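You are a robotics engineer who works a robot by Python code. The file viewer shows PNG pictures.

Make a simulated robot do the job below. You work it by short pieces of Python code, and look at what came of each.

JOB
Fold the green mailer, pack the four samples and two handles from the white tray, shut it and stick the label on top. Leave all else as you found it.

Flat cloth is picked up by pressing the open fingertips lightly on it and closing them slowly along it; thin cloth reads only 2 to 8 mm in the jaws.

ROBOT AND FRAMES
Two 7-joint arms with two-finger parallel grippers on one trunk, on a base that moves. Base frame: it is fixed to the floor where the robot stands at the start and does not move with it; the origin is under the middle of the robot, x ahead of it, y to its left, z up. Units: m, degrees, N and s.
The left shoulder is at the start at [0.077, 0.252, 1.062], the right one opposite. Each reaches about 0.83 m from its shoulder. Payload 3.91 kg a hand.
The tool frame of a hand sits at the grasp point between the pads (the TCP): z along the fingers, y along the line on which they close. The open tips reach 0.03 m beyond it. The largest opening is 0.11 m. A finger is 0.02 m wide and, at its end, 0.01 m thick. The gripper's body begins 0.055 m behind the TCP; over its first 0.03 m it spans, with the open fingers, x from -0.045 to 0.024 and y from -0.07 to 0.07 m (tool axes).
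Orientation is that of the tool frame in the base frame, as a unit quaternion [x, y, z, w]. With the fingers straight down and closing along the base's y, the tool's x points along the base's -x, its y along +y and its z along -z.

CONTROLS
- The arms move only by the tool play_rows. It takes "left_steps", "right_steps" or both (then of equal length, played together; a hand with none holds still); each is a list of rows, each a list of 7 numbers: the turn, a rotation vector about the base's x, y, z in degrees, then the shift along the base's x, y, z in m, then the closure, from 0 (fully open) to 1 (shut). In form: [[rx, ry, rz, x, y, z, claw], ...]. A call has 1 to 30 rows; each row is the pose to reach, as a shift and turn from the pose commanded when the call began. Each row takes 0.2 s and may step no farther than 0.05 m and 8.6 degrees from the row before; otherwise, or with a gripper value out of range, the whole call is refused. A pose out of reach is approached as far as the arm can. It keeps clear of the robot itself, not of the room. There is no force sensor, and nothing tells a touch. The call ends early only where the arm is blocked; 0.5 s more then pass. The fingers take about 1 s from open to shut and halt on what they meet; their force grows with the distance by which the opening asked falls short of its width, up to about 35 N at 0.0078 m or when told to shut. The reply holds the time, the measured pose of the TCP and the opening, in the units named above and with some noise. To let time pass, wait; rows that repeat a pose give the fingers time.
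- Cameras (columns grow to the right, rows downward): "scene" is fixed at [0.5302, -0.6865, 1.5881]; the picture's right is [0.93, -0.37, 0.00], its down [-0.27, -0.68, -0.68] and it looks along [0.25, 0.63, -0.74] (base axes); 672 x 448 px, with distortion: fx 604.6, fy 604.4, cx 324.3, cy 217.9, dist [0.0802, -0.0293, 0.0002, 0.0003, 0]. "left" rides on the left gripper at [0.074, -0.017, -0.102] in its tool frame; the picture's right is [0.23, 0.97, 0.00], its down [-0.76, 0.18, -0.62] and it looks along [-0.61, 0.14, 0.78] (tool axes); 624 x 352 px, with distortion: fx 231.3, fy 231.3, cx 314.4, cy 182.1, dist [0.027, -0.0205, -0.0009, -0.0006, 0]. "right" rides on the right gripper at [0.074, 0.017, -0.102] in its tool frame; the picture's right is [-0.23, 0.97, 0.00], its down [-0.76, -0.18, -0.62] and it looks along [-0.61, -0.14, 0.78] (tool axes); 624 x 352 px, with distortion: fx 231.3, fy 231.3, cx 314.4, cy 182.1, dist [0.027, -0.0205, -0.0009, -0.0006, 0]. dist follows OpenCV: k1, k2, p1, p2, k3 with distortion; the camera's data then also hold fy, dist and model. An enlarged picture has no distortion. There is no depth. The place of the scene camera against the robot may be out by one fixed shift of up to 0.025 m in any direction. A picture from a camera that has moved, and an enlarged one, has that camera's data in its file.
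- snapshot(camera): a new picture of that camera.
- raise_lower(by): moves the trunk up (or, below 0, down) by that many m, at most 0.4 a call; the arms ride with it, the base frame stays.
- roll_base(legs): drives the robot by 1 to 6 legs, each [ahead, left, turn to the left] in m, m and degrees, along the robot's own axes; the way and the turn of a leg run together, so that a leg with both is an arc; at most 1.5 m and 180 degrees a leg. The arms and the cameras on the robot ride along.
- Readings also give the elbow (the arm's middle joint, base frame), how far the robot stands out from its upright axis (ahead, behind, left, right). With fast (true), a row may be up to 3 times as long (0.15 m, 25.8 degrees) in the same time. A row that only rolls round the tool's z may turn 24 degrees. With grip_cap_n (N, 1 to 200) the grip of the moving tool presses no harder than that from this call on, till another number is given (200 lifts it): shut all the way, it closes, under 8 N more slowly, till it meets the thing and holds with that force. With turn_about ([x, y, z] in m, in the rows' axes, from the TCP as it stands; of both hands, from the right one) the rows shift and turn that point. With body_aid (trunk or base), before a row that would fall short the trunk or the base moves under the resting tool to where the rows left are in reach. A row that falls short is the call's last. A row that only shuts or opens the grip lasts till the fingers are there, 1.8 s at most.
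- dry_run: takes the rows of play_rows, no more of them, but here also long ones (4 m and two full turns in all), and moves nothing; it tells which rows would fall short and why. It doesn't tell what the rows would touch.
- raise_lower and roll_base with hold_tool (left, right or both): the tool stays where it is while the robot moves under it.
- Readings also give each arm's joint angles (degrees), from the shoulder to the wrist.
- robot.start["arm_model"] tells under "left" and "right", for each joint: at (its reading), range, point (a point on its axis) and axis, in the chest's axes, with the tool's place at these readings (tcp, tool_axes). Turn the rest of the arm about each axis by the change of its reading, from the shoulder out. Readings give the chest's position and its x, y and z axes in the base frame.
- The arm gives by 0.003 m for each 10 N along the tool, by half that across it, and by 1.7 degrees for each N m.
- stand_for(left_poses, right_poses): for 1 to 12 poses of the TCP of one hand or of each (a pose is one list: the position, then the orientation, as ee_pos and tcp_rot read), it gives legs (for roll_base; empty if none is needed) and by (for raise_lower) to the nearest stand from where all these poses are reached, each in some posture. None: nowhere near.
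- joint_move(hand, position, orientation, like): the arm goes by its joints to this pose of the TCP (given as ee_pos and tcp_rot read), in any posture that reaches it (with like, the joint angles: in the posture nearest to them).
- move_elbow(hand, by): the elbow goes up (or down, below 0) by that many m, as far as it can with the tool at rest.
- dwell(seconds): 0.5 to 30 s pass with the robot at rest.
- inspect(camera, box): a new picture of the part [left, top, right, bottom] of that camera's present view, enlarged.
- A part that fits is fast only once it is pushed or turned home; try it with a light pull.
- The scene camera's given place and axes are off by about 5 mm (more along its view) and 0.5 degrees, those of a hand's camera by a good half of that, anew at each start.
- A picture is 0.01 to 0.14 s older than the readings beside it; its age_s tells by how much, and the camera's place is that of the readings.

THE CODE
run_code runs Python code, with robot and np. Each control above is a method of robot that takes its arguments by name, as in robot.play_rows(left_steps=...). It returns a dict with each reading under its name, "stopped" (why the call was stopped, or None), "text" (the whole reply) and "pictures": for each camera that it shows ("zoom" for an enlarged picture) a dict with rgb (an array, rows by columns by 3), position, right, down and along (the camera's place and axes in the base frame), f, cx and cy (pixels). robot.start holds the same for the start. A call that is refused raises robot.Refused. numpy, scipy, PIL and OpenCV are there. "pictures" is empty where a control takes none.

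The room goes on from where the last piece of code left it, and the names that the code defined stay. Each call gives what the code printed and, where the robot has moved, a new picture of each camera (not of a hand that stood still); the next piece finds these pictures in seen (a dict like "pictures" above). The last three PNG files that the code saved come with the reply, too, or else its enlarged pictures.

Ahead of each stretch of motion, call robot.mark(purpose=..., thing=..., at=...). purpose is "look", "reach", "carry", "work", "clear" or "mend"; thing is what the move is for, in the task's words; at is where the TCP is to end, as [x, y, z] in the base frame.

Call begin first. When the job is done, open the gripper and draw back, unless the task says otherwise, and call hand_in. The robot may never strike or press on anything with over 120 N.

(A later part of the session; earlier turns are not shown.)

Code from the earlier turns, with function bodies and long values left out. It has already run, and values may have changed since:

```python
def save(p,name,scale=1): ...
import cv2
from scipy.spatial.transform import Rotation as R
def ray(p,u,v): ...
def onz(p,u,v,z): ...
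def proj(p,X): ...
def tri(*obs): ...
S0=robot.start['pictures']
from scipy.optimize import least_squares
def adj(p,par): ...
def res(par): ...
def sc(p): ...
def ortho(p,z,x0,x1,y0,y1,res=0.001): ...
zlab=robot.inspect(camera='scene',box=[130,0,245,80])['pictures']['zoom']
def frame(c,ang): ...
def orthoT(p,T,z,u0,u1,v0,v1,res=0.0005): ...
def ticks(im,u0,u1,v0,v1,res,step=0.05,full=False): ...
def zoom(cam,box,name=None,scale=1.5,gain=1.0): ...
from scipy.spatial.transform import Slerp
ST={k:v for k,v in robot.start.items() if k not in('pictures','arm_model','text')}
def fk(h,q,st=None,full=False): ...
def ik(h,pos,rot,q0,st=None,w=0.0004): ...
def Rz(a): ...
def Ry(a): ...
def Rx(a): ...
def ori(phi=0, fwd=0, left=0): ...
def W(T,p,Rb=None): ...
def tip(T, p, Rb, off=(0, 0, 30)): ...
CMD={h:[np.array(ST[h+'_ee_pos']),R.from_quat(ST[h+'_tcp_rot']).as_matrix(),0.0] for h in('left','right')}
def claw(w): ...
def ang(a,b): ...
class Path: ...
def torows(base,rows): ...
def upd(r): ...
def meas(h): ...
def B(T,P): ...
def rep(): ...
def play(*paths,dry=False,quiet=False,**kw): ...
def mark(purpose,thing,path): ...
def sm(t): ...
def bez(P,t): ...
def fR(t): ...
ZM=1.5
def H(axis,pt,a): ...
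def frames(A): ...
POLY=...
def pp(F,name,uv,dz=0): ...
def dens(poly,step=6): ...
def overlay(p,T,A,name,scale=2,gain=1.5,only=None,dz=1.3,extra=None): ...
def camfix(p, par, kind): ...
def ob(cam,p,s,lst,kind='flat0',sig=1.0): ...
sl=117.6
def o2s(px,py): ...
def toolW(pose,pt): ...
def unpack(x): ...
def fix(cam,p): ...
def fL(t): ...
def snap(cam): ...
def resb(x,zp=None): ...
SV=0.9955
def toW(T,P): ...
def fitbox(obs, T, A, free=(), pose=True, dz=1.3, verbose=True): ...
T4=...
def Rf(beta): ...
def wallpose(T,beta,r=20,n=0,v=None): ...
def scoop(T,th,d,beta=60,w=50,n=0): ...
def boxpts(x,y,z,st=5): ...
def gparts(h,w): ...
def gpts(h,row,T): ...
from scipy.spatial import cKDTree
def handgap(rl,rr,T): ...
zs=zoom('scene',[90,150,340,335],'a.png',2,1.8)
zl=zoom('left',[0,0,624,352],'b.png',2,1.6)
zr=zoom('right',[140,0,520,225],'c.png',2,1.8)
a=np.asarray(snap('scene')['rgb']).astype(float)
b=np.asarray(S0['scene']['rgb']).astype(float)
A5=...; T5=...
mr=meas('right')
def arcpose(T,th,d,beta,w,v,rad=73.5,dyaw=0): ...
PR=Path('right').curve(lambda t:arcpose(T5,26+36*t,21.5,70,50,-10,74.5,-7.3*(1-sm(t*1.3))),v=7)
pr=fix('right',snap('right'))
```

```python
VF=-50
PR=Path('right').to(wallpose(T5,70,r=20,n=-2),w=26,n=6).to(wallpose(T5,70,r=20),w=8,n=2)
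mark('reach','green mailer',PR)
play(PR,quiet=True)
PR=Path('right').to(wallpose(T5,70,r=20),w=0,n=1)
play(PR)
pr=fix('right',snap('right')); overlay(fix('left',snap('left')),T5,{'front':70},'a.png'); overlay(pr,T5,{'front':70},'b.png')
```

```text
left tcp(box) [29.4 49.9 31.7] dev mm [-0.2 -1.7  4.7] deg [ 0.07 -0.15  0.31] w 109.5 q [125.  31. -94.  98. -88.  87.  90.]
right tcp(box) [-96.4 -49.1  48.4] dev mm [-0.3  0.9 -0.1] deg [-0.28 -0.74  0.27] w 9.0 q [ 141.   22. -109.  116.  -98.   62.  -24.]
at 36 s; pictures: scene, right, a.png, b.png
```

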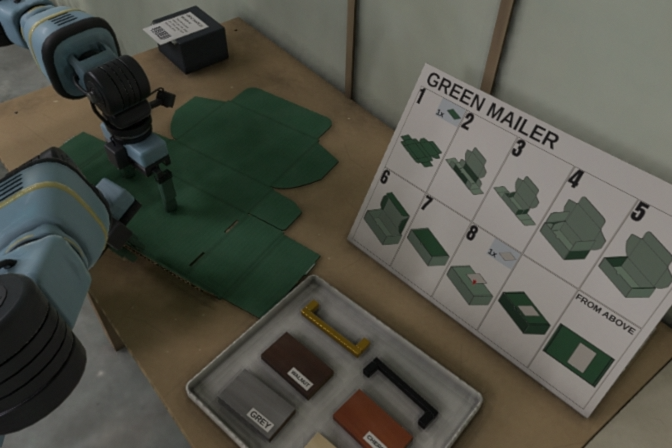

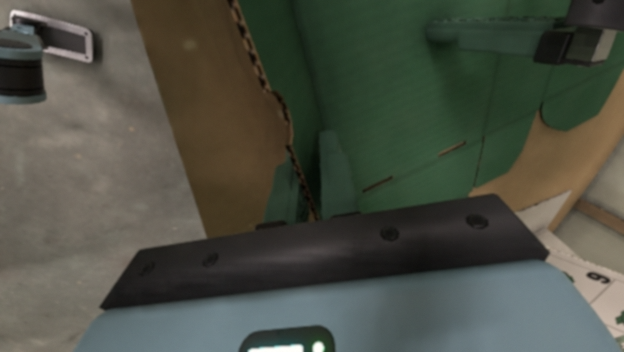

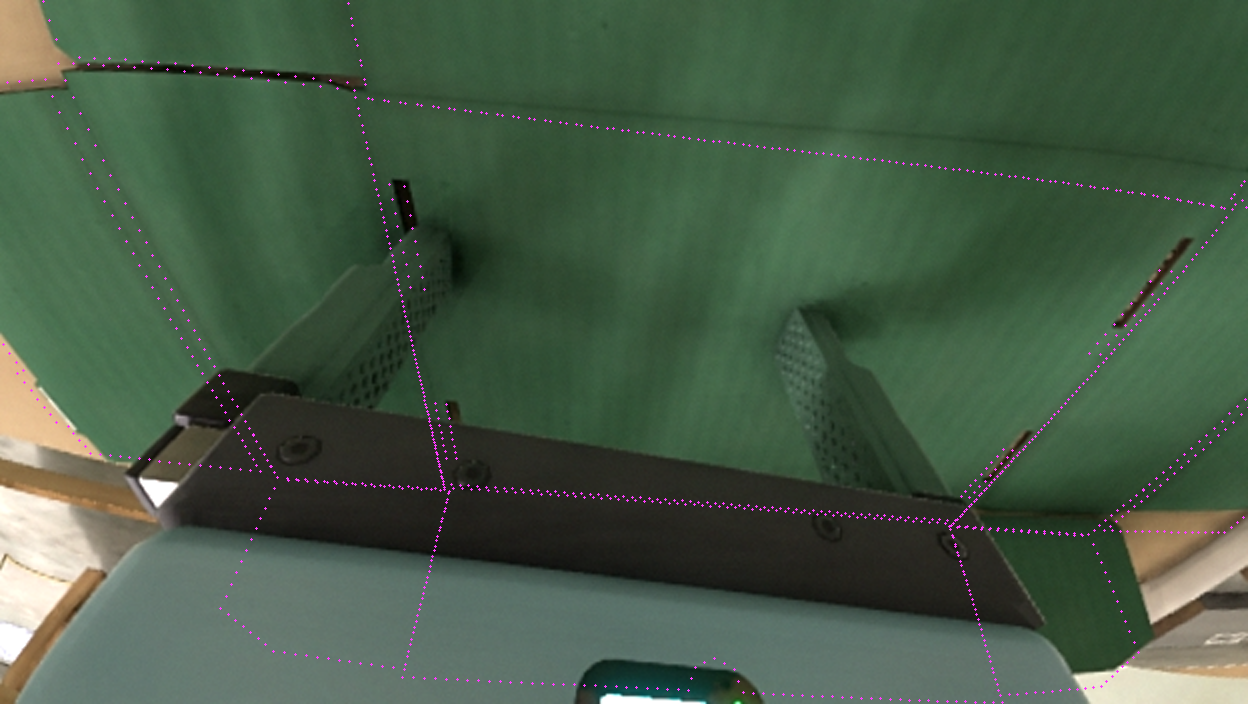

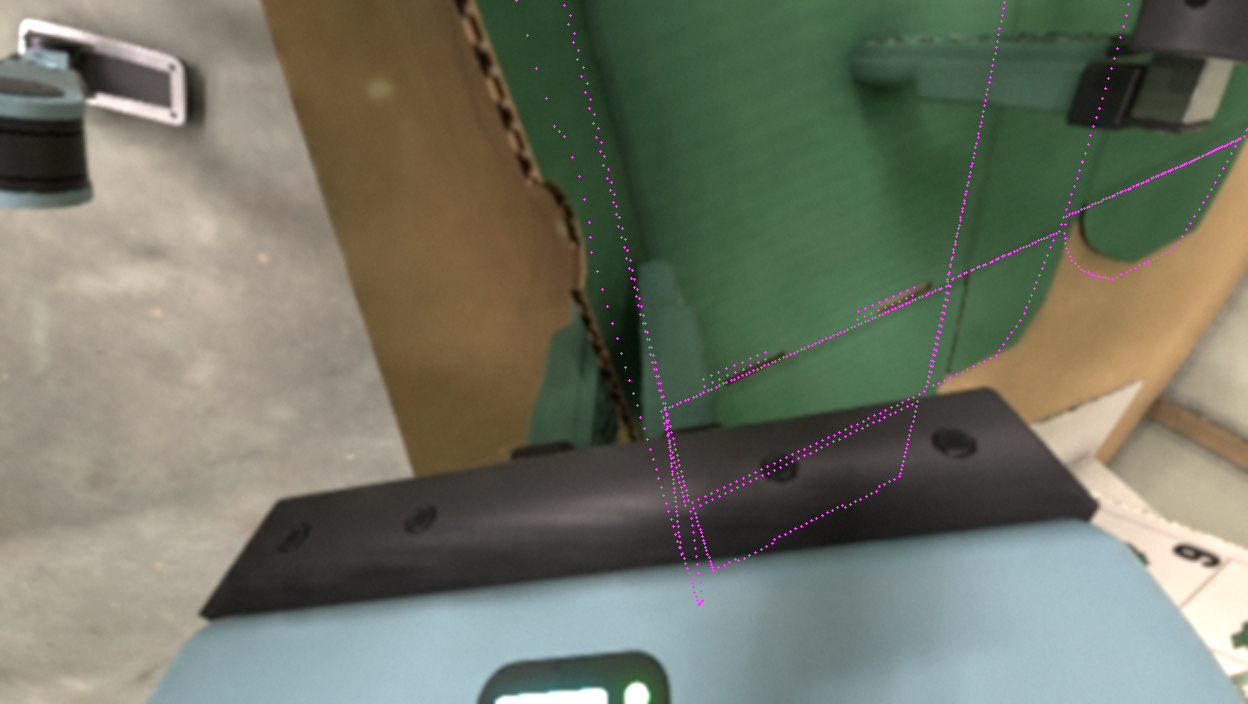

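```python
zl_=fix('scene',zlab)
c0=onz(zl_,488/1.5,620/1.5,0.8405); o,d=ray(zl_,440/1.5,362/1.5); t=((c0[:2]-o[:2])@d[:2])/(d[:2]@d[:2]); print('dispenser corner',c0,'top',o+d*t)
ztop=(o+d*t)[2]
print('label',[onz(zl_,u/1.5,v/1.5,ztop+0.001) for u,v in[(131,247),(273,377),(680,223),(527,103)]])
def rolled(T,a,vp=-195):
    M=np.eye(4); M[:3,:3]=Rx(a); p=np.array([0,vp/1000,0]); M[:3,3]=p-Rx(a)@p; return T@M
T6=frame([0.512,0.122,0.8405],30); T6r=rolled(T6,20)
def onpanel(T,A,name,uv,Rp,off=(0,0,30),dz=0):
    F=frames(A)[name]; P=pp({name:F},name,uv,dz)[0]*[1,SV,1]
    return tip(T,P,F[:3,:3]@Rp,off)
Re=Rz(-20)@ori(0,0,-90)
def earpose(T,th,back=0,dz=0): return onpanel(T,{'back':th},'back',(108,128),Re,(0,0,30+back),dz)
q=ST['left_joint angles']
for n,ps in [('pre',earpose(T6r,0,85)),('0',earpose(T6r,0)),('60',earpose(T6r,60)),('90',earpose(T6r,90)),('130',earpose(T6r,130))]:
    q,e,er=ik('left',*ps,q); print(n,ps[0],q.round(),round(e,4),round(er,1),fk('left',q,full=True)[2][[3,5]].ravel())
ps=wallpose(T6r,70); q,e,er=ik('right',*ps,ST['right_joint angles']); print(ps[0],q.round(),e,er)
def panelpts(A,st=4):
    F=frames(A); out={}
    from matplotlib.path import Path as MP
    for k,pl in POLY.items():
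        poly=np.array(pl[0],float); g=np.stack(np.meshgrid(np.arange(poly[:,0].min(),poly[:,0].max(),st),np.arange(poly[:,1].min(),poly[:,1].max(),st)),-1).reshape(-1,2)
        ins=np.array([cv2.pointPolygonTest(poly.astype(np.float32),(float(a),float(b)),False)>=0 for a,b in g])
        out[k]=pp(F,k,np.r_[g[ins],dens(pl[0],st)])*[1,SV,1]
    return out
PP2={}
for k,pl in POLY.items():
    poly=np.array(pl[0],float); g=np.stack(np.meshgrid(np.arange(poly[:,0].min(),poly[:,0].max(),4),np.arange(poly[:,1].min(),poly[:,1].max(),4)),-1).reshape(-1,2)
    ins=np.array([cv2.pointPolygonTest(poly.astype(np.float32),(float(a),float(b)),False)>=0 for a,b in g]); PP2[k]=np.r_[g[ins],dens(pl[0],3)]
def clear(h,row,T,A,lim=15,skip=()):
    F=frames(A); g=gpts(h,row,T); out={}
    for part,P in g.items():
        tr=cKDTree(P)
        for k in PP2:
            if (part,k) in skip: continue
            d=tr.query(pp(F,k,PP2[k])*[1,SV,1],distance_upper_bound=lim)[0].min()
            if d<lim: out[part+'/'+k]=round(float(d),1)
    return out
for th in(0,30,60,90,110,125,135):
    A={'front':70,'back':th}
    print(th,clear('left',(*earpose(T6r,th),claw(3)),T6r,A),clear('right',(*ps,1),T6r,A,25,skip=[('fing','front'),('fing','base')]),round(handgap((*earpose(T6r,th),1),(*ps,1),T6r)))
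```

```text
dispenser corner [0.6694 0.4617 0.8405] top [0.6699 0.4616 0.9142]
label [array([0.6104, 0.542 , 0.9152]), array([0.6306, 0.4686, 0.9152]), array([0.7407, 0.5011, 0.9152]), array([0.7195, 0.5745, 0.9152])]
pre [0.5351 0.3767 0.9891] [104.  73. -68.  81. -26.  76.  16.] 0.0 0.0 [0.1994 0.562  1.0331 0.5075 0.5545 1.0502]
0 [0.5474 0.2971 0.9618] [101.  68. -68.  89. -30.  64.  19.] 0.0 0.0 [0.2207 0.5507 1.0169 0.5199 0.475  1.0229]
60 [0.5363 0.2773 0.9938] [107.  69. -63. 102. -57.  63.  -9.] 0.0 0.0 [0.2198 0.5535 1.0377 0.4901 0.4222 1.1078]
90 [0.5202 0.2659 0.9987] [106.  72. -61. 114. -71.  58. -22.] 0.0 0.0 [0.202  0.5616 1.0416 0.4474 0.3919 1.1209]
130 [0.4967 0.256  0.9901] [102.  79. -60. 129. -92.  44. -41.] 0.0 0.0 [0.1643 0.5746 1.0448 0.3852 0.3657 1.098 ]
[0.4664 0.0087 0.9357] [125.  28. -86. 113. -91.  66. -30.] 1.405320572098605e-07 2.314377422057194e-05
0 {'fing/back': 4.5, 'fing/ebL': 1.5, 'body/ebL': 13.2} {} 245
30 {'fing/back': 4.5, 'fing/ebL': 1.5, 'body/ebL': 13.2} {} 239
60 {'fing/back': 4.5, 'fing/ebL': 1.5, 'body/ebL': 13.2} {} 225
90 {'fing/back': 4.5, 'fing/ebL': 1.5, 'body/ebL': 13.2} {} 201
110 {'fing/back': 4.5, 'fing/ebL': 1.5, 'fing/sideL': 14.6, 'body/ebL': 13.2, 'body/s2L': 8.1} {} 197
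125 {'fing/base': 12.3, 'fing/back': 4.5, 'fing/ebL': 1.5, 'fing/sideL': 9.5, 'body/ebL': 13.2, 'body/s1L': 10.6, 'body/s2L': 1.6} {'wrist/tuck': 13.3} 178
135 {'fing/base': 9.8, 'fing/back': 4.5, 'fing/ebL': 1.5, 'fing/sideL': 5.9, 'body/ebL': 13.2, 'body/sideL': 10.4, 'body/s1L': 5.1, 'body/s2L': 0.6, 'wrist/s2L': 14.2} {'body/lid': 1.6, 'body/tuck': 1.7, 'cam/lid': 15.6, 'cam/tuck': 0.8, 'wrist/lid': 14.9, 'wrist/tuck': 1.6} 173
at 36 s; pictures: none, as the robot has not moved
```

```python
def lerpT(Ta,Tb,t):
    T=np.eye(4); T[:3,:3]=Slerp([0,1],R.from_matrix([Ta[:3,:3],Tb[:3,:3]]))(np.clip(t,0,1)).as_matrix(); T[:3,3]=Ta[:3,3]*(1-t)+Tb[:3,3]*t; return T
def glide(P,goal,via=(),w=None,v=35,a=8.0,rot=lambda t:t):
    p0,r0,c0=P.cur; s=Slerp([0,1],R.from_matrix([r0,goal[1]])); w0=110*(1-c0); w1=w0 if w is None else w
    return P.curve(lambda t:(bez([p0,*via,goal[0]],t),s(float(np.clip(rot(t),0,1))).as_matrix(),w0+(w1-w0)*t),v=v,a=a)
def earpose(T,th,back=0,dz=0): return onpanel(T,{'back':th},'back',(112,128),Re,(0,0,30+back),dz)
PL=Path('left'); p0=PL.cur[0]; PL.to((p0+[0,0,0.03],None),n=1); pre=earpose(T6r,0,90)
glide(PL,pre,[p0+[0,0.02,0.13],pre[0]+[0,0,0.04]],w=56,v=32)
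PR=Path('right').wait(4).curve(lambda t:wallpose(rolled(lerpT(T5,T6,sm(t*1.3)),20*sm((t-0.15)/0.85)),70),n=10)
print(len(PL.rows),len(PR.rows),B(T5,T6[:3,3]))
for i in range(len(PL.rows)):
    t=max(0,(i-3)/10); Tt=rolled(lerpT(T5,T6,sm(min(t,1)*1.3)),20*sm((min(t,1)-0.15)/0.85))
    print(i,clear('left',PL.rows[i],Tt,{'front':70},25),round(handgap(PL.rows[i],PR.rows[min(i,len(PR.rows)-1)],Tt)),end='; ')
r=play(PL,PR,dry=True)
```

```text
12 14 [12.3416 49.9139  0.    ]
0 {} 66; 1 {} 81; 2 {} 98; 3 {} 119; 4 {} 137; 5 {} 158; 6 {} 176; 7 {} 199; 8 {} 225; 9 {} 253; 10 {} 275; 11 {'fing/ebL': 21.8} 289; 14 rows: every row is in reach
at 36 s; pictures: scene
```

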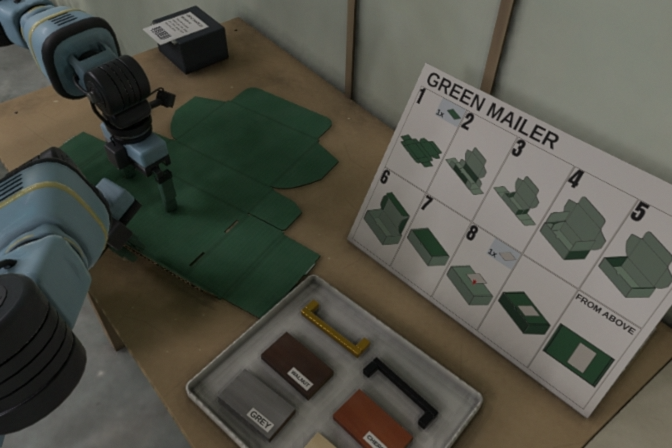

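```python
mark('reach','green mailer',PL); TB=T6r
play(PL,PR)
A={'front':70}
overlay(fix('left',snap('left')),T6r,A,'a.png'); overlay(fix('right',snap('right')),T6r,A,'b.png'); overlay(fix('scene',snap('scene')),T6r,A,'c.png')
```

```text
left tcp(box) [154.4 239.4   0.4] dev mm [ 1.4 -0.8 -1.1] deg [0.11 0.18 0.19] w 55.9 q [101.  72. -64.  79. -28.  78.  16.]
right tcp(box) [-95.  -51.5  47.2] dev mm [ 1.1 -1.5 -1.3] deg [-0.68 -0.57 -0.  ] w 2.8 q [136.  27. -99. 113. -86.  56. -30.]
at 40 s; pictures: scene, right, left, a.png, b.png, c.png
```

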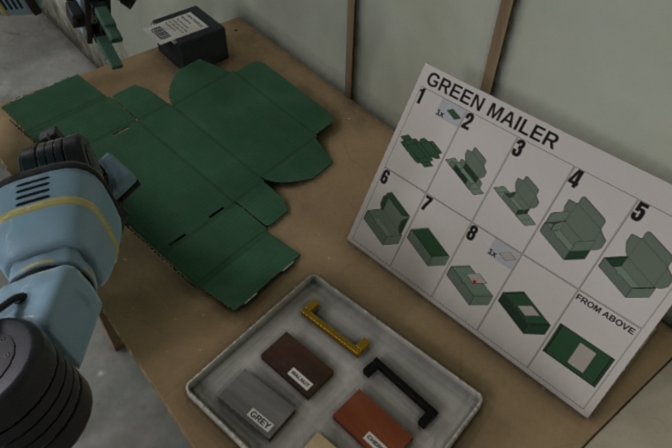

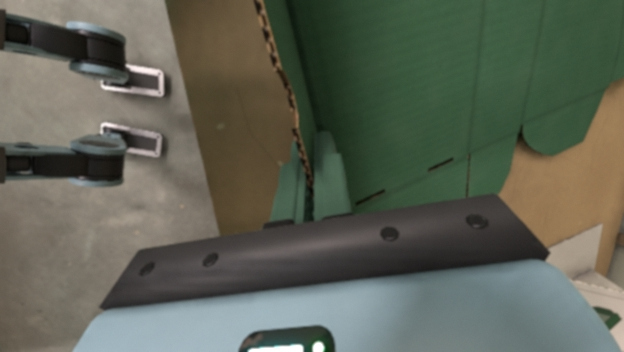

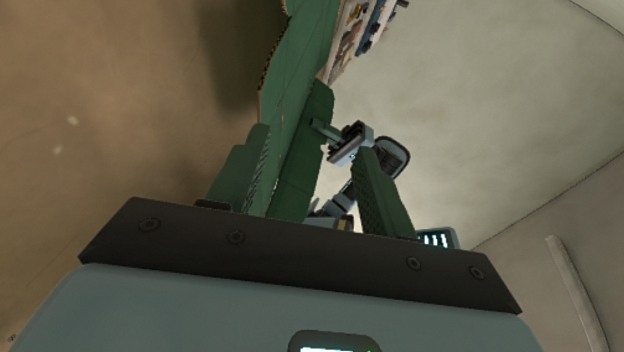

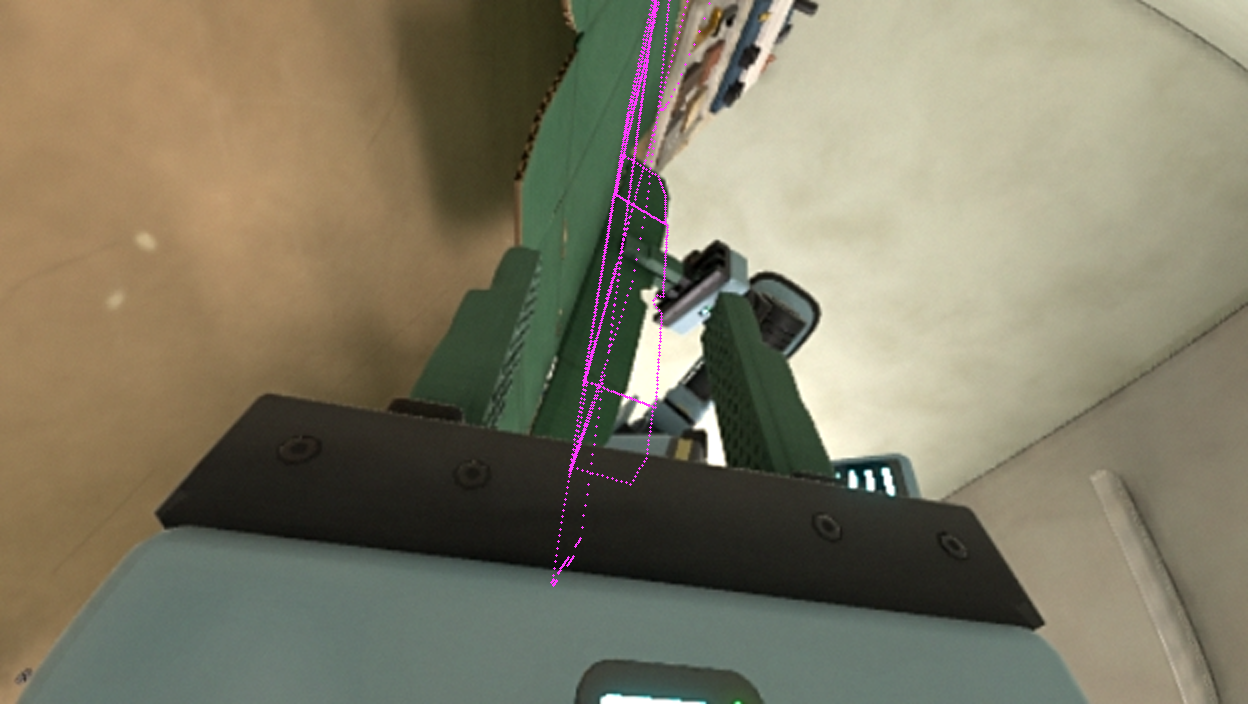

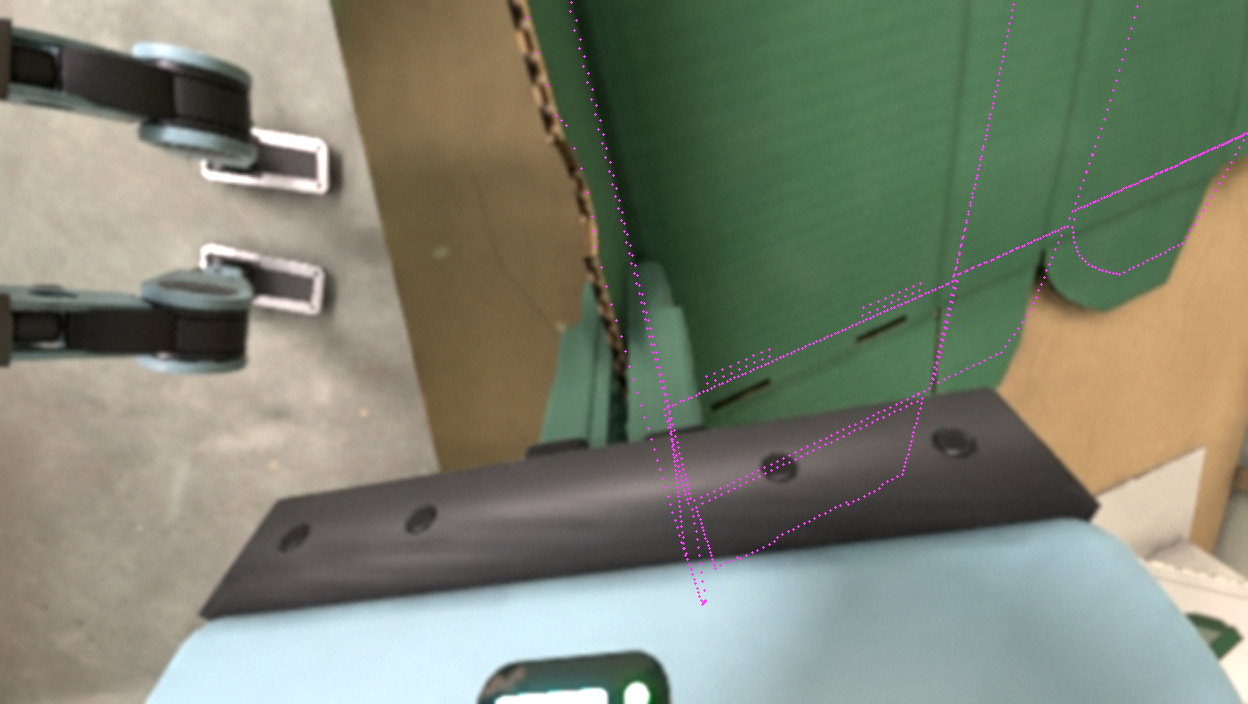

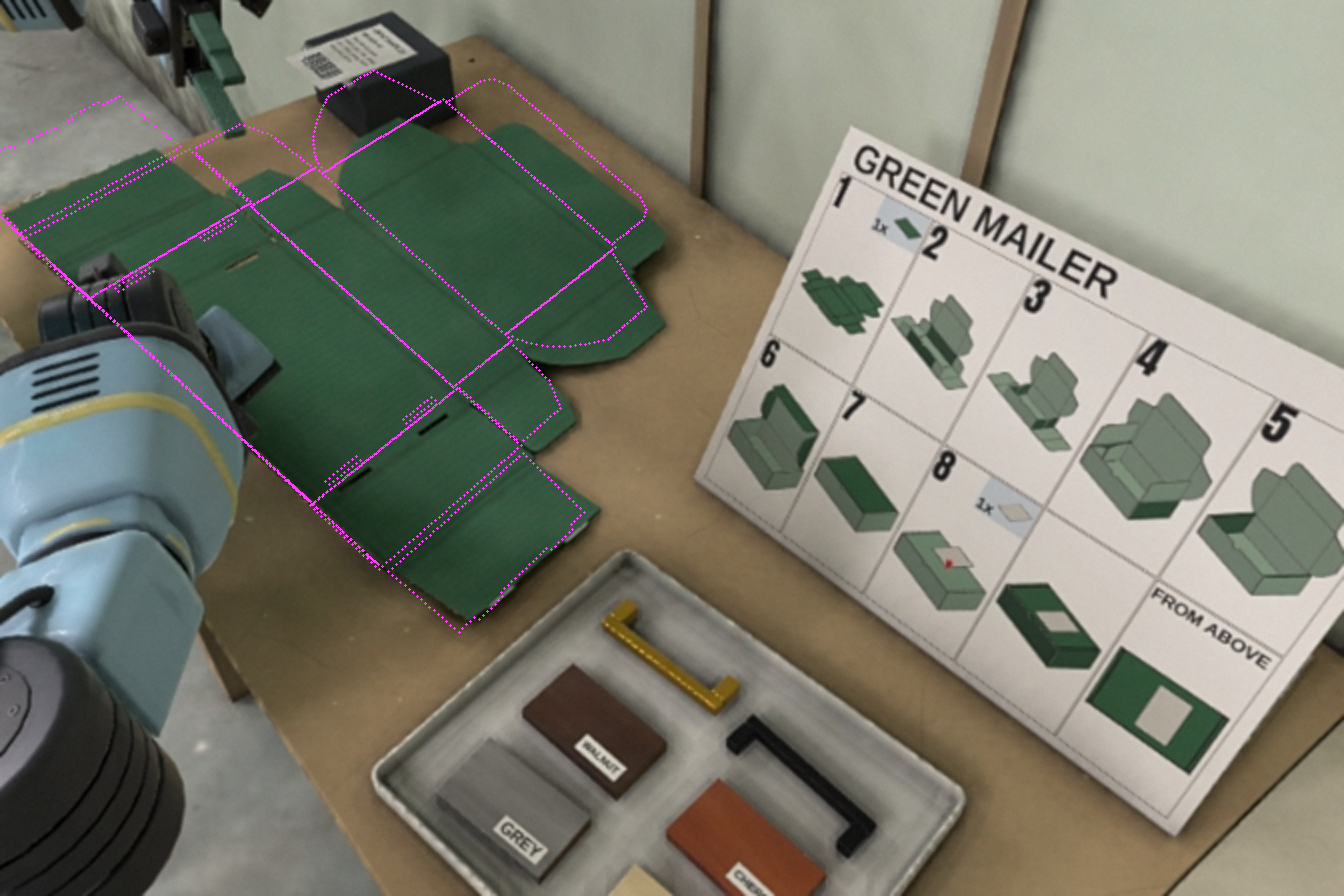

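```python
zs=zoom('scene',[0,50,345,320],'a.png',2,1.8)
zl=zoom('left',[200,0,400,225],'b.png',2,1.6)
zr=zoom('right',[230,0,624,225],'c.png',2,1.8)
```

```text
at 40 s; pictures: a.png, b.png, c.png
```

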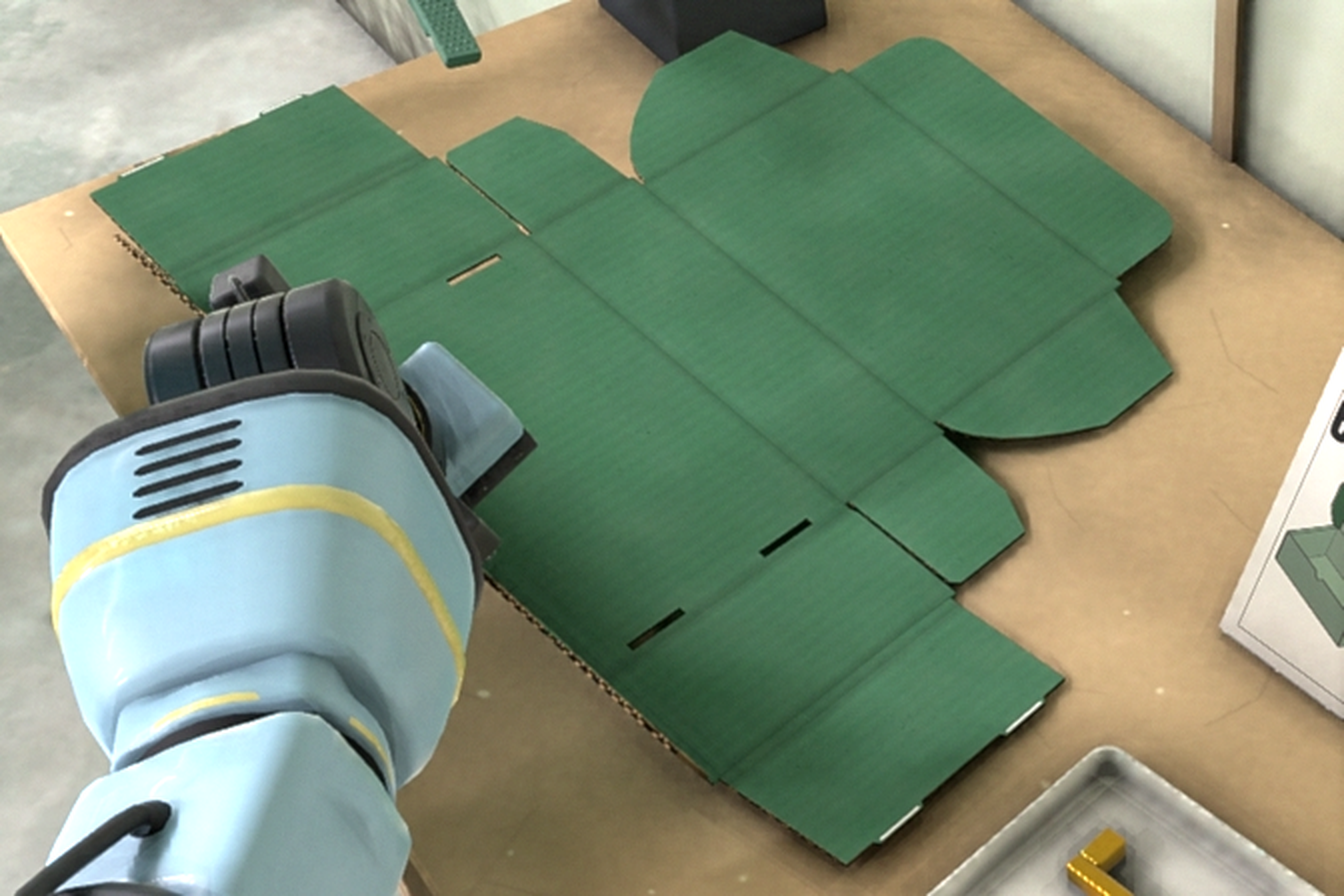

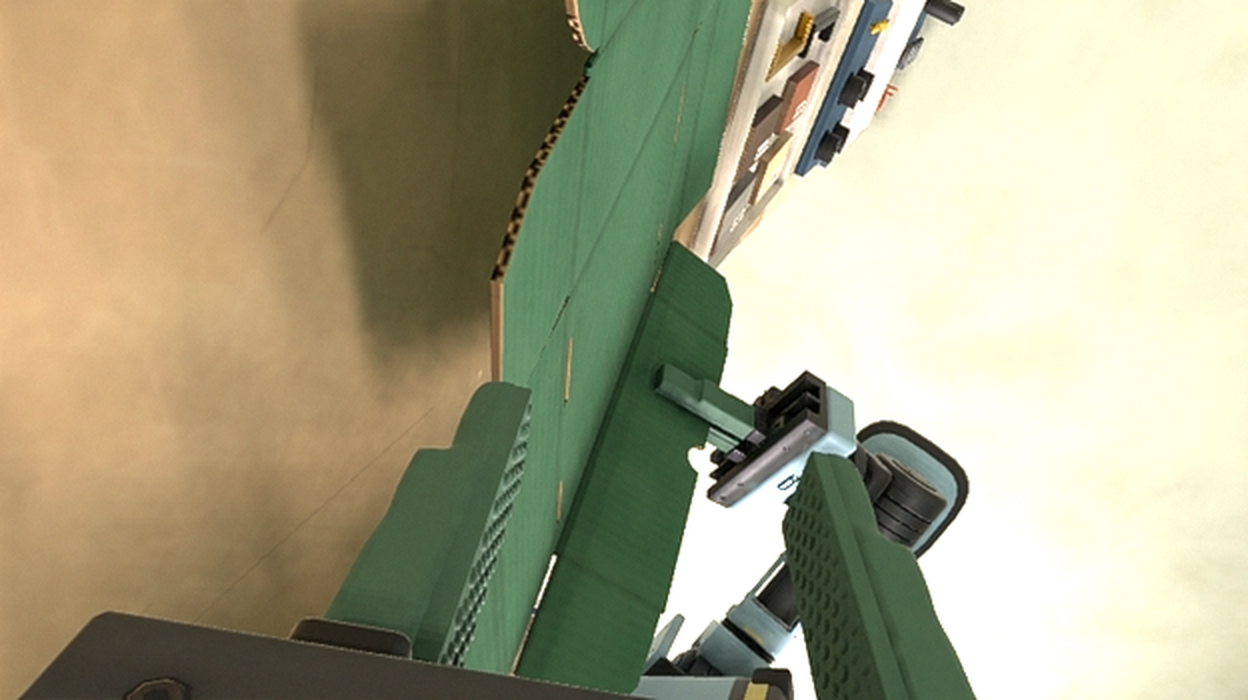

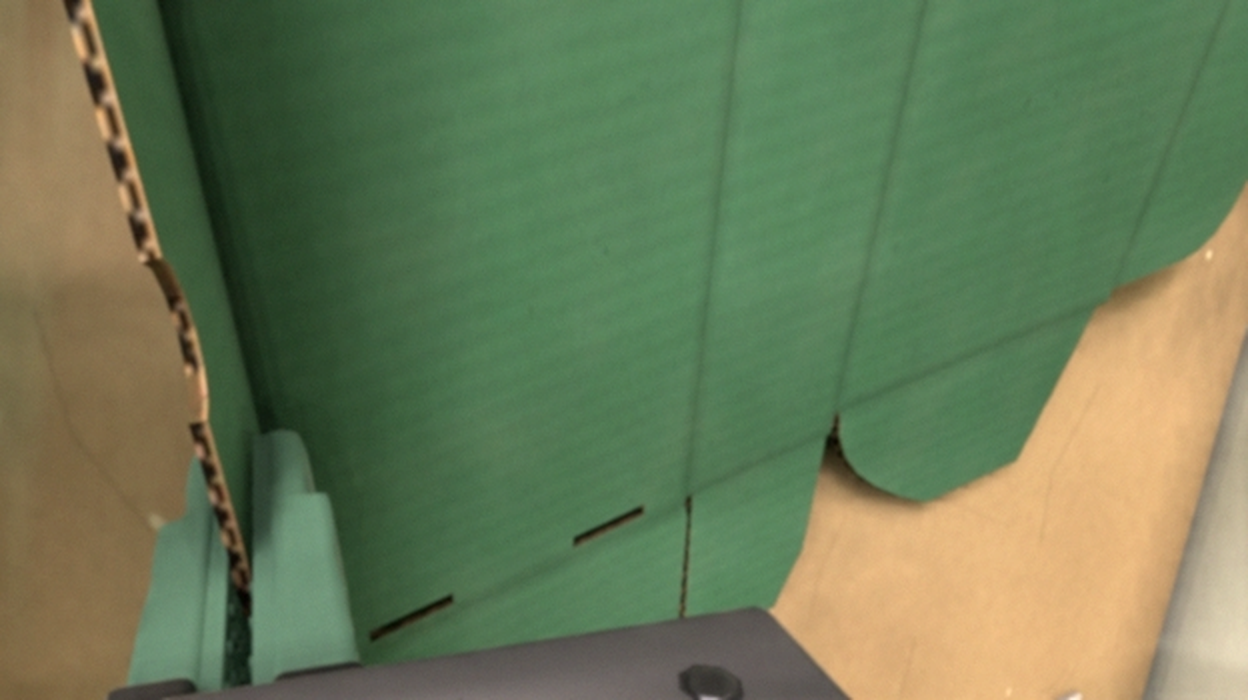

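```python
def fit6(obs,T,A,free=(),wp=0.01,wa=0.05,dz=1.3):
    def un(x):
        M=np.eye(4); M[:3,:3]=R.from_rotvec(np.radians(x[3:6])).as_matrix(); M[:3,3]=x[:3]/1000
        return T@M,{**A,**{k:x[6+i] for i,k in enumerate(free)}}
    def f(x):
        Tn,An=un(x); F=frames(An); out=[]
        for p,s,lst in obs:
            for it in lst:
                k,uv,px=it[:3]; out+=list(proj(p,toW(Tn,pp(F,k,uv,it[3] if len(it)>3 else dz)))[0]-((np.array(px)+.5)/s-.5))
        return np.r_[out,x[:6]*wp,[(x[6+i]-A.get(k,0))*wa for i,k in enumerate(free)]]
    s=least_squares(f,np.r_[np.zeros(6),[A.get(k,0) for k in free]],loss='soft_l1'); Tn,An=un(s.x)
    print('pos',Tn[:3,3],'yaw,pitch,roll',R.from_matrix(Tn[:3,:3]).as_euler('ZYX',degrees=True).round(1),{k:round(float(An[k]),1) for k in free}); print('res',np.round(s.fun[:len(s.fun)-6-len(free)],1))
    return Tn,An
T7,A7=fit6([(fix('scene',zs),2,[('base',(58,-sl),(809,521)),('base',(25.5,-sl),(763,554)),('base',(-25.5,-sl),(682,610)),('base',(-58,-sl),(630,647)),('base',(58,sl),(498,257)),('base',(25.5,sl),(449,282)),('s2R',(73.5,-275.3),(1063,679)),('s2R',(-73.5,-275.3),(846,862)),('sideR',(80.5,-197.5),(956,598)),('wingR',(277,-176.5),(1171,370)),('wingR',(220,-176.5),(1106,424)),('ebR',(133.5,-195.5),(1025,531)),('ebL',(133.5,195.5),(518,117)),('wingL',(277,176.5),(730,30)),('lid',(306,112.5),(840,70)),('lid',(306,-112.5),(1121,283)),('lid',(154,112.5),(641,183)),('s2L',(73.5,275.3),(335,85)),('s2L',(-73.5,275.3),(91,194)),('sideL',(80.5,197.5),(435,157))]),
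(fix('left',zl),2,[('ebL',(133.5,195.5),(504,279)),('base',(58,sl),(571,339)),('base',(25.5,sl),(567,402)),('base',(-80.5,120.5),(555,555)),('front',(-152.5,120.5),(665,612)),('front',(-152.5,11),(695,473))]),
(fix('right',zr),2,[('front',(-152.5,11),(161,259)),('front',(-152.5,-11),(204,423)),('base',(58,-sl),(643,510)),('base',(25.5,-sl),(575,542)),('base',(-25.5,-sl),(452,598)),('base',(-58,-sl),(371,638)),('wingR',(277,-176.5),(1017,461)),('base',(80.5,-120.5),(689,496))])],T6r,{'front':70},free=('front','back','lid','sideR','s1R','sideL','ebL','ebR','wingL','wingR'))
TB=T7; rep()
F=frames(A7); Tw=T7@np.block([[F['front'][:3,:3],F['front'][:3,3:]/1000],[np.zeros((1,3)),np.ones((1,1))]])
mr=meas('right'); print('R tip on the wall',B(Tw,toolW(mr,(0,0,30))),'\n',Tw[:3,:3].T@mr[1])
for k,uv in [('efR',(-82,-191)),('sideR',(-80,-197)),('sideR',(80,-197)),('s2R',(73,-275)),('s2R',(-73,-275)),('wingR',(277,-176)),('tuck',(367,-102)),('ebL',(112,160))]: print(k,toW(T7,pp(F,k,uv,-1.3))[0]-[0,0,0.8405])
```

```text
pos [0.5267 0.1023 0.8877] yaw,pitch,roll [28.9  4.2 12.7] {'front': 64.8, 'back': 2.9, 'lid': -0.1, 'sideR': -0.8, 's1R': 16.3, 'sideL': 0.0, 'ebL': -0.6, 'ebR': 3.7, 'wingL': 1.0, 'wingR': 2.8}
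res [ 0.9  1.5 -0.   1.9  1.1  1.7  0.6  1.9  0.6  0.3 -0.2  1.3  1.3 -1.2  0.1  1.1  0.2  0.4  1.7  0.6  0.8  0.1  0.5  0.1 -0.9  0.7  0.3  0.   0.5 -0.4 -0.
  0.4  2.   0.1 -0.6 -0.1 -1.7  0.3  0.4  0.1 -0.1  2.6  0.8  0.   0.9  0.1  1.8 -1.3  2.2 -0.6  4.1 -0.3 -1.5 -2.1  0.1 -2.2  0.3 -0.3 -0.7  0.3  1.1  0.3
  0.4 -0.2  0.2 -0.3 -0.  -0.6]
left tcp(box) [138.9 259.2  56.4] dev mm [ 1.5 -0.6 -1.1] deg [0.09 0.16 0.21] w 55.9 q [101.  72. -64.  79. -28.  78.  16.]
right tcp(box) [-100.   -44.    49.8] dev mm [ 1.3 -1.3 -1.4] deg [-0.65 -0.59 -0.12] w 2.8 q [136.  27. -99. 113. -86.  56. -30.]
R tip on the wall [-101.8835  -40.349     2.6259] 
 [[-0.12    0.0153  0.9927]
 [ 0.9927 -0.0072  0.1201]
 [ 0.009   0.9999 -0.0143]]
efR [ 0.543  -0.1014  0.015 ]
sideR [ 0.5462 -0.1051  0.0092]
sideR [ 0.686  -0.0281 -0.0027]
s2R [ 0.7177 -0.0995  0.0015]
s2R [ 0.5902 -0.1698  0.0123]
wingR [0.8506 0.0824 0.001 ]
tuck [0.8958 0.1891 0.0119]
ebL [0.5521 0.2933 0.0754]
at 40 s; pictures: none, as the robot has not moved
```

```python
PL=Path('left'); g0=earpose(T7,3); g1=earpose(T7,3,80)
glide(PL,earpose(T7,3,62),[earpose(T7,3,88)[0]],w=40,v=22).to(g0,w=24,v=22)
for row in PL.rows:
    g=gpts('left',row,T6); print(clear('left',row,T7,A7,12),round(min(v[:,2].min() for v in g.values())),end='; ')
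mark('reach','green mailer',PL)
play(PL,quiet=True)
play(Path('left').to(g0,w=0,n=1))
overlay(fix('left',snap('left')),T7,A7,'a.png'); overlay(fix('scene',snap('scene')),T7,A7,'b.png')
PL=Path('left').curve(lambda t:earpose(T7,3+117*t),a=7)
r=play(PL,dry=True)
```

```text
{} 87; {} 72; {} 55; {} 42; {} 38; {} 34; {'fing/ebL': 11.2} 30; left tcp(box) [121.  155.7   2. ] dev mm [-1.2  0.1 -1.8] deg [0.15 0.08 0.26] w 2.4 q [ 93.  63. -68.  81. -22.  66.   5.]
right tcp(box) [-100.   -44.    49.6] dev mm [ 1.3 -1.4 -1.6] deg [-0.76 -0.66 -0.04] w 2.8 q [ 136.   27. -100.  113.  -86.   55.  -30.]
17 rows: every row is in reach
at 42 s; pictures: scene, left, a.png, b.png
```

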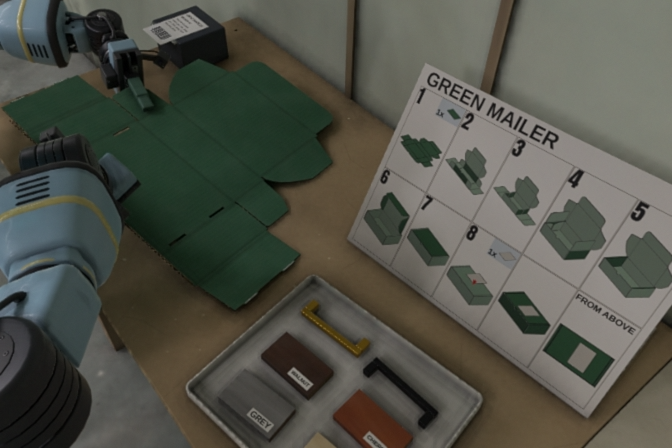

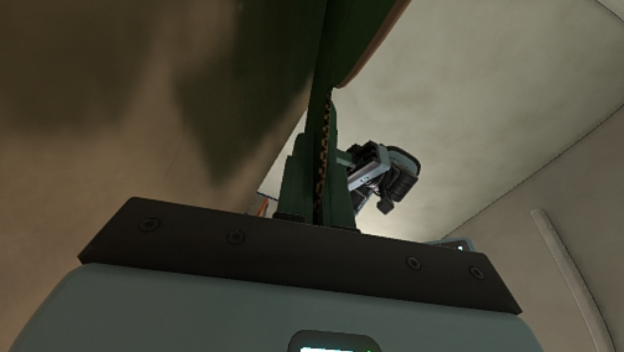

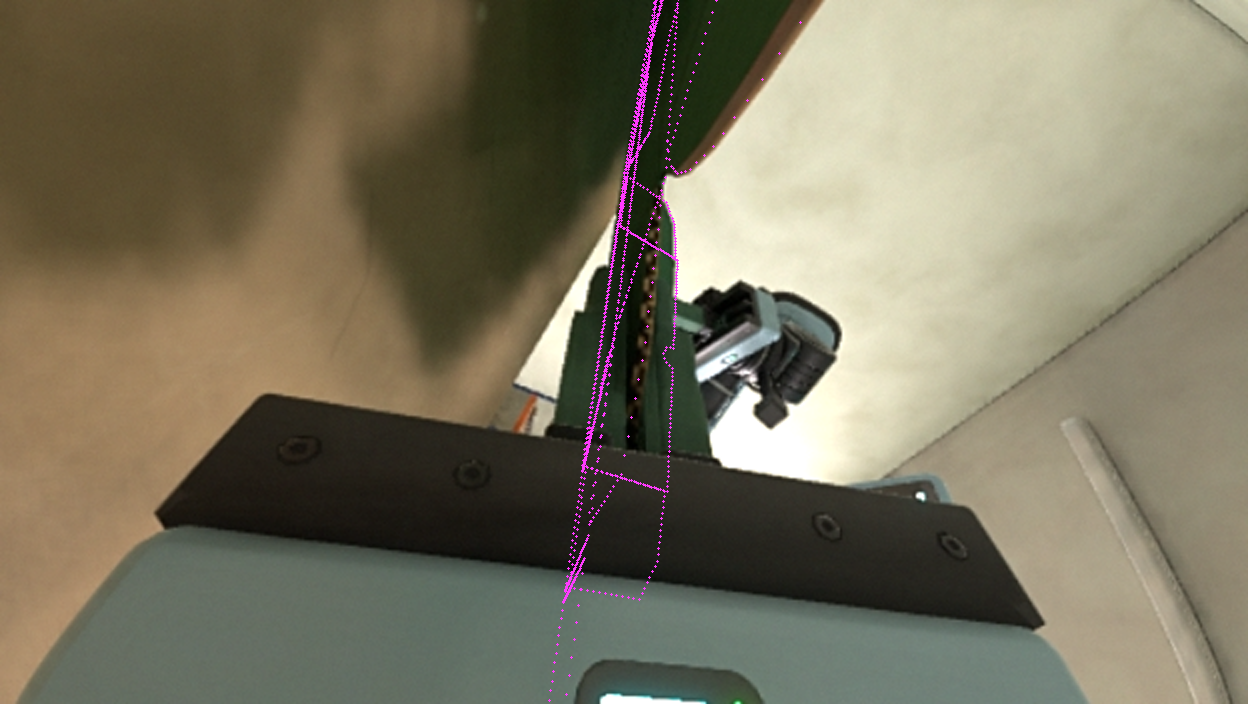

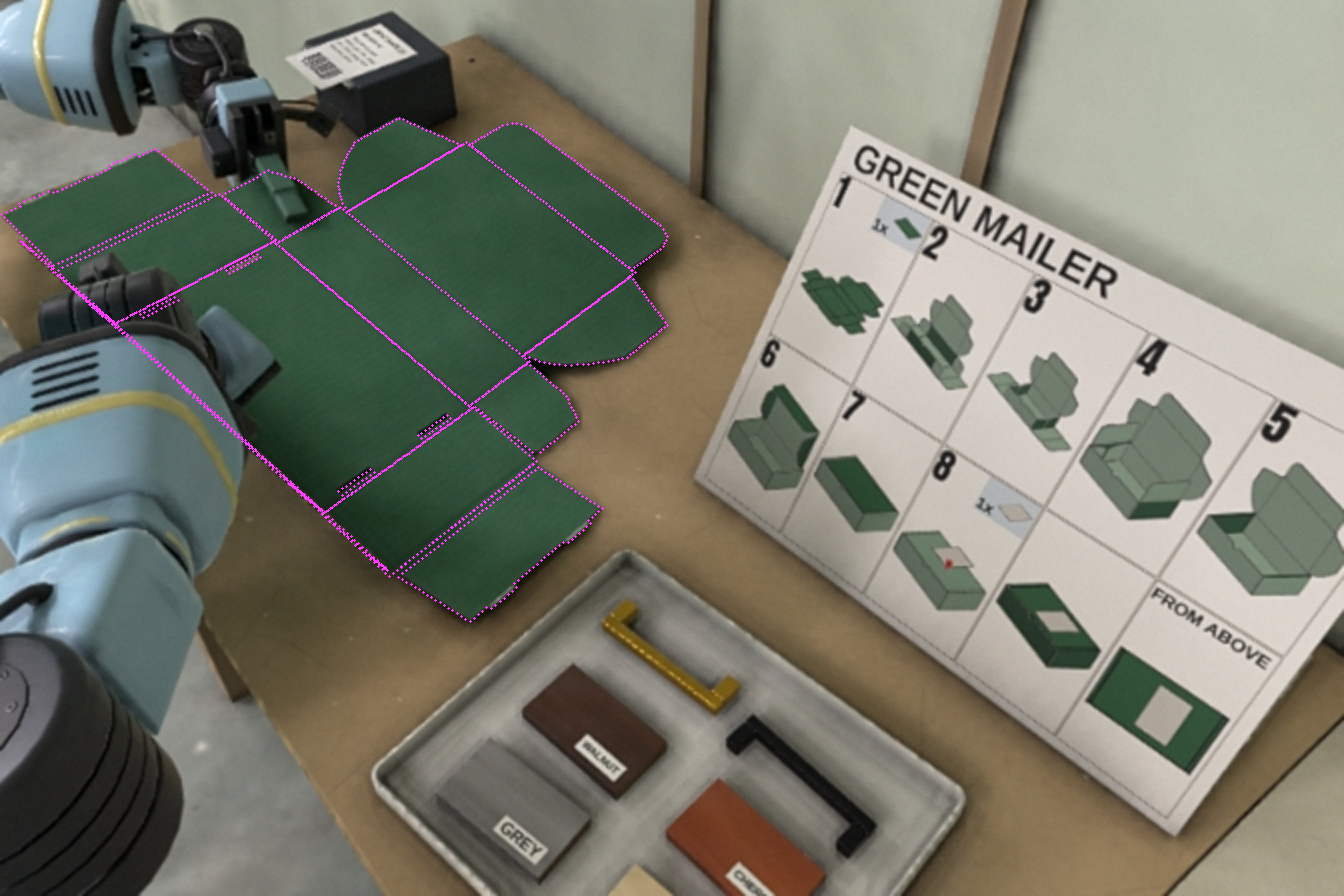

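```python
PL=Path('left').curve(lambda t:earpose(T7,3+57*t),a=7)
mark('work','green mailer',PL)
play(PL)
A={**A7,'back':60}
overlay(fix('right',snap('right')),T7,A,'a.png'); overlay(fix('scene',snap('scene')),T7,A,'b.png')
```

```text
left tcp(box) [102.3 153.5  37.7] dev mm [ 1.7 -2.2 -1.3] deg [-0.14  0.5   0.04] w 2.4 q [ 98.  68. -63.  97. -48.  58. -22.]
right tcp(box) [-100.   -44.3   49.6] dev mm [ 1.2 -1.7 -1.6] deg [-0.46 -0.3   0.07] w 2.8 q [ 136.   27. -100.  113.  -86.   55.  -30.]
at 44 s; pictures: scene, left, a.png, b.png
```

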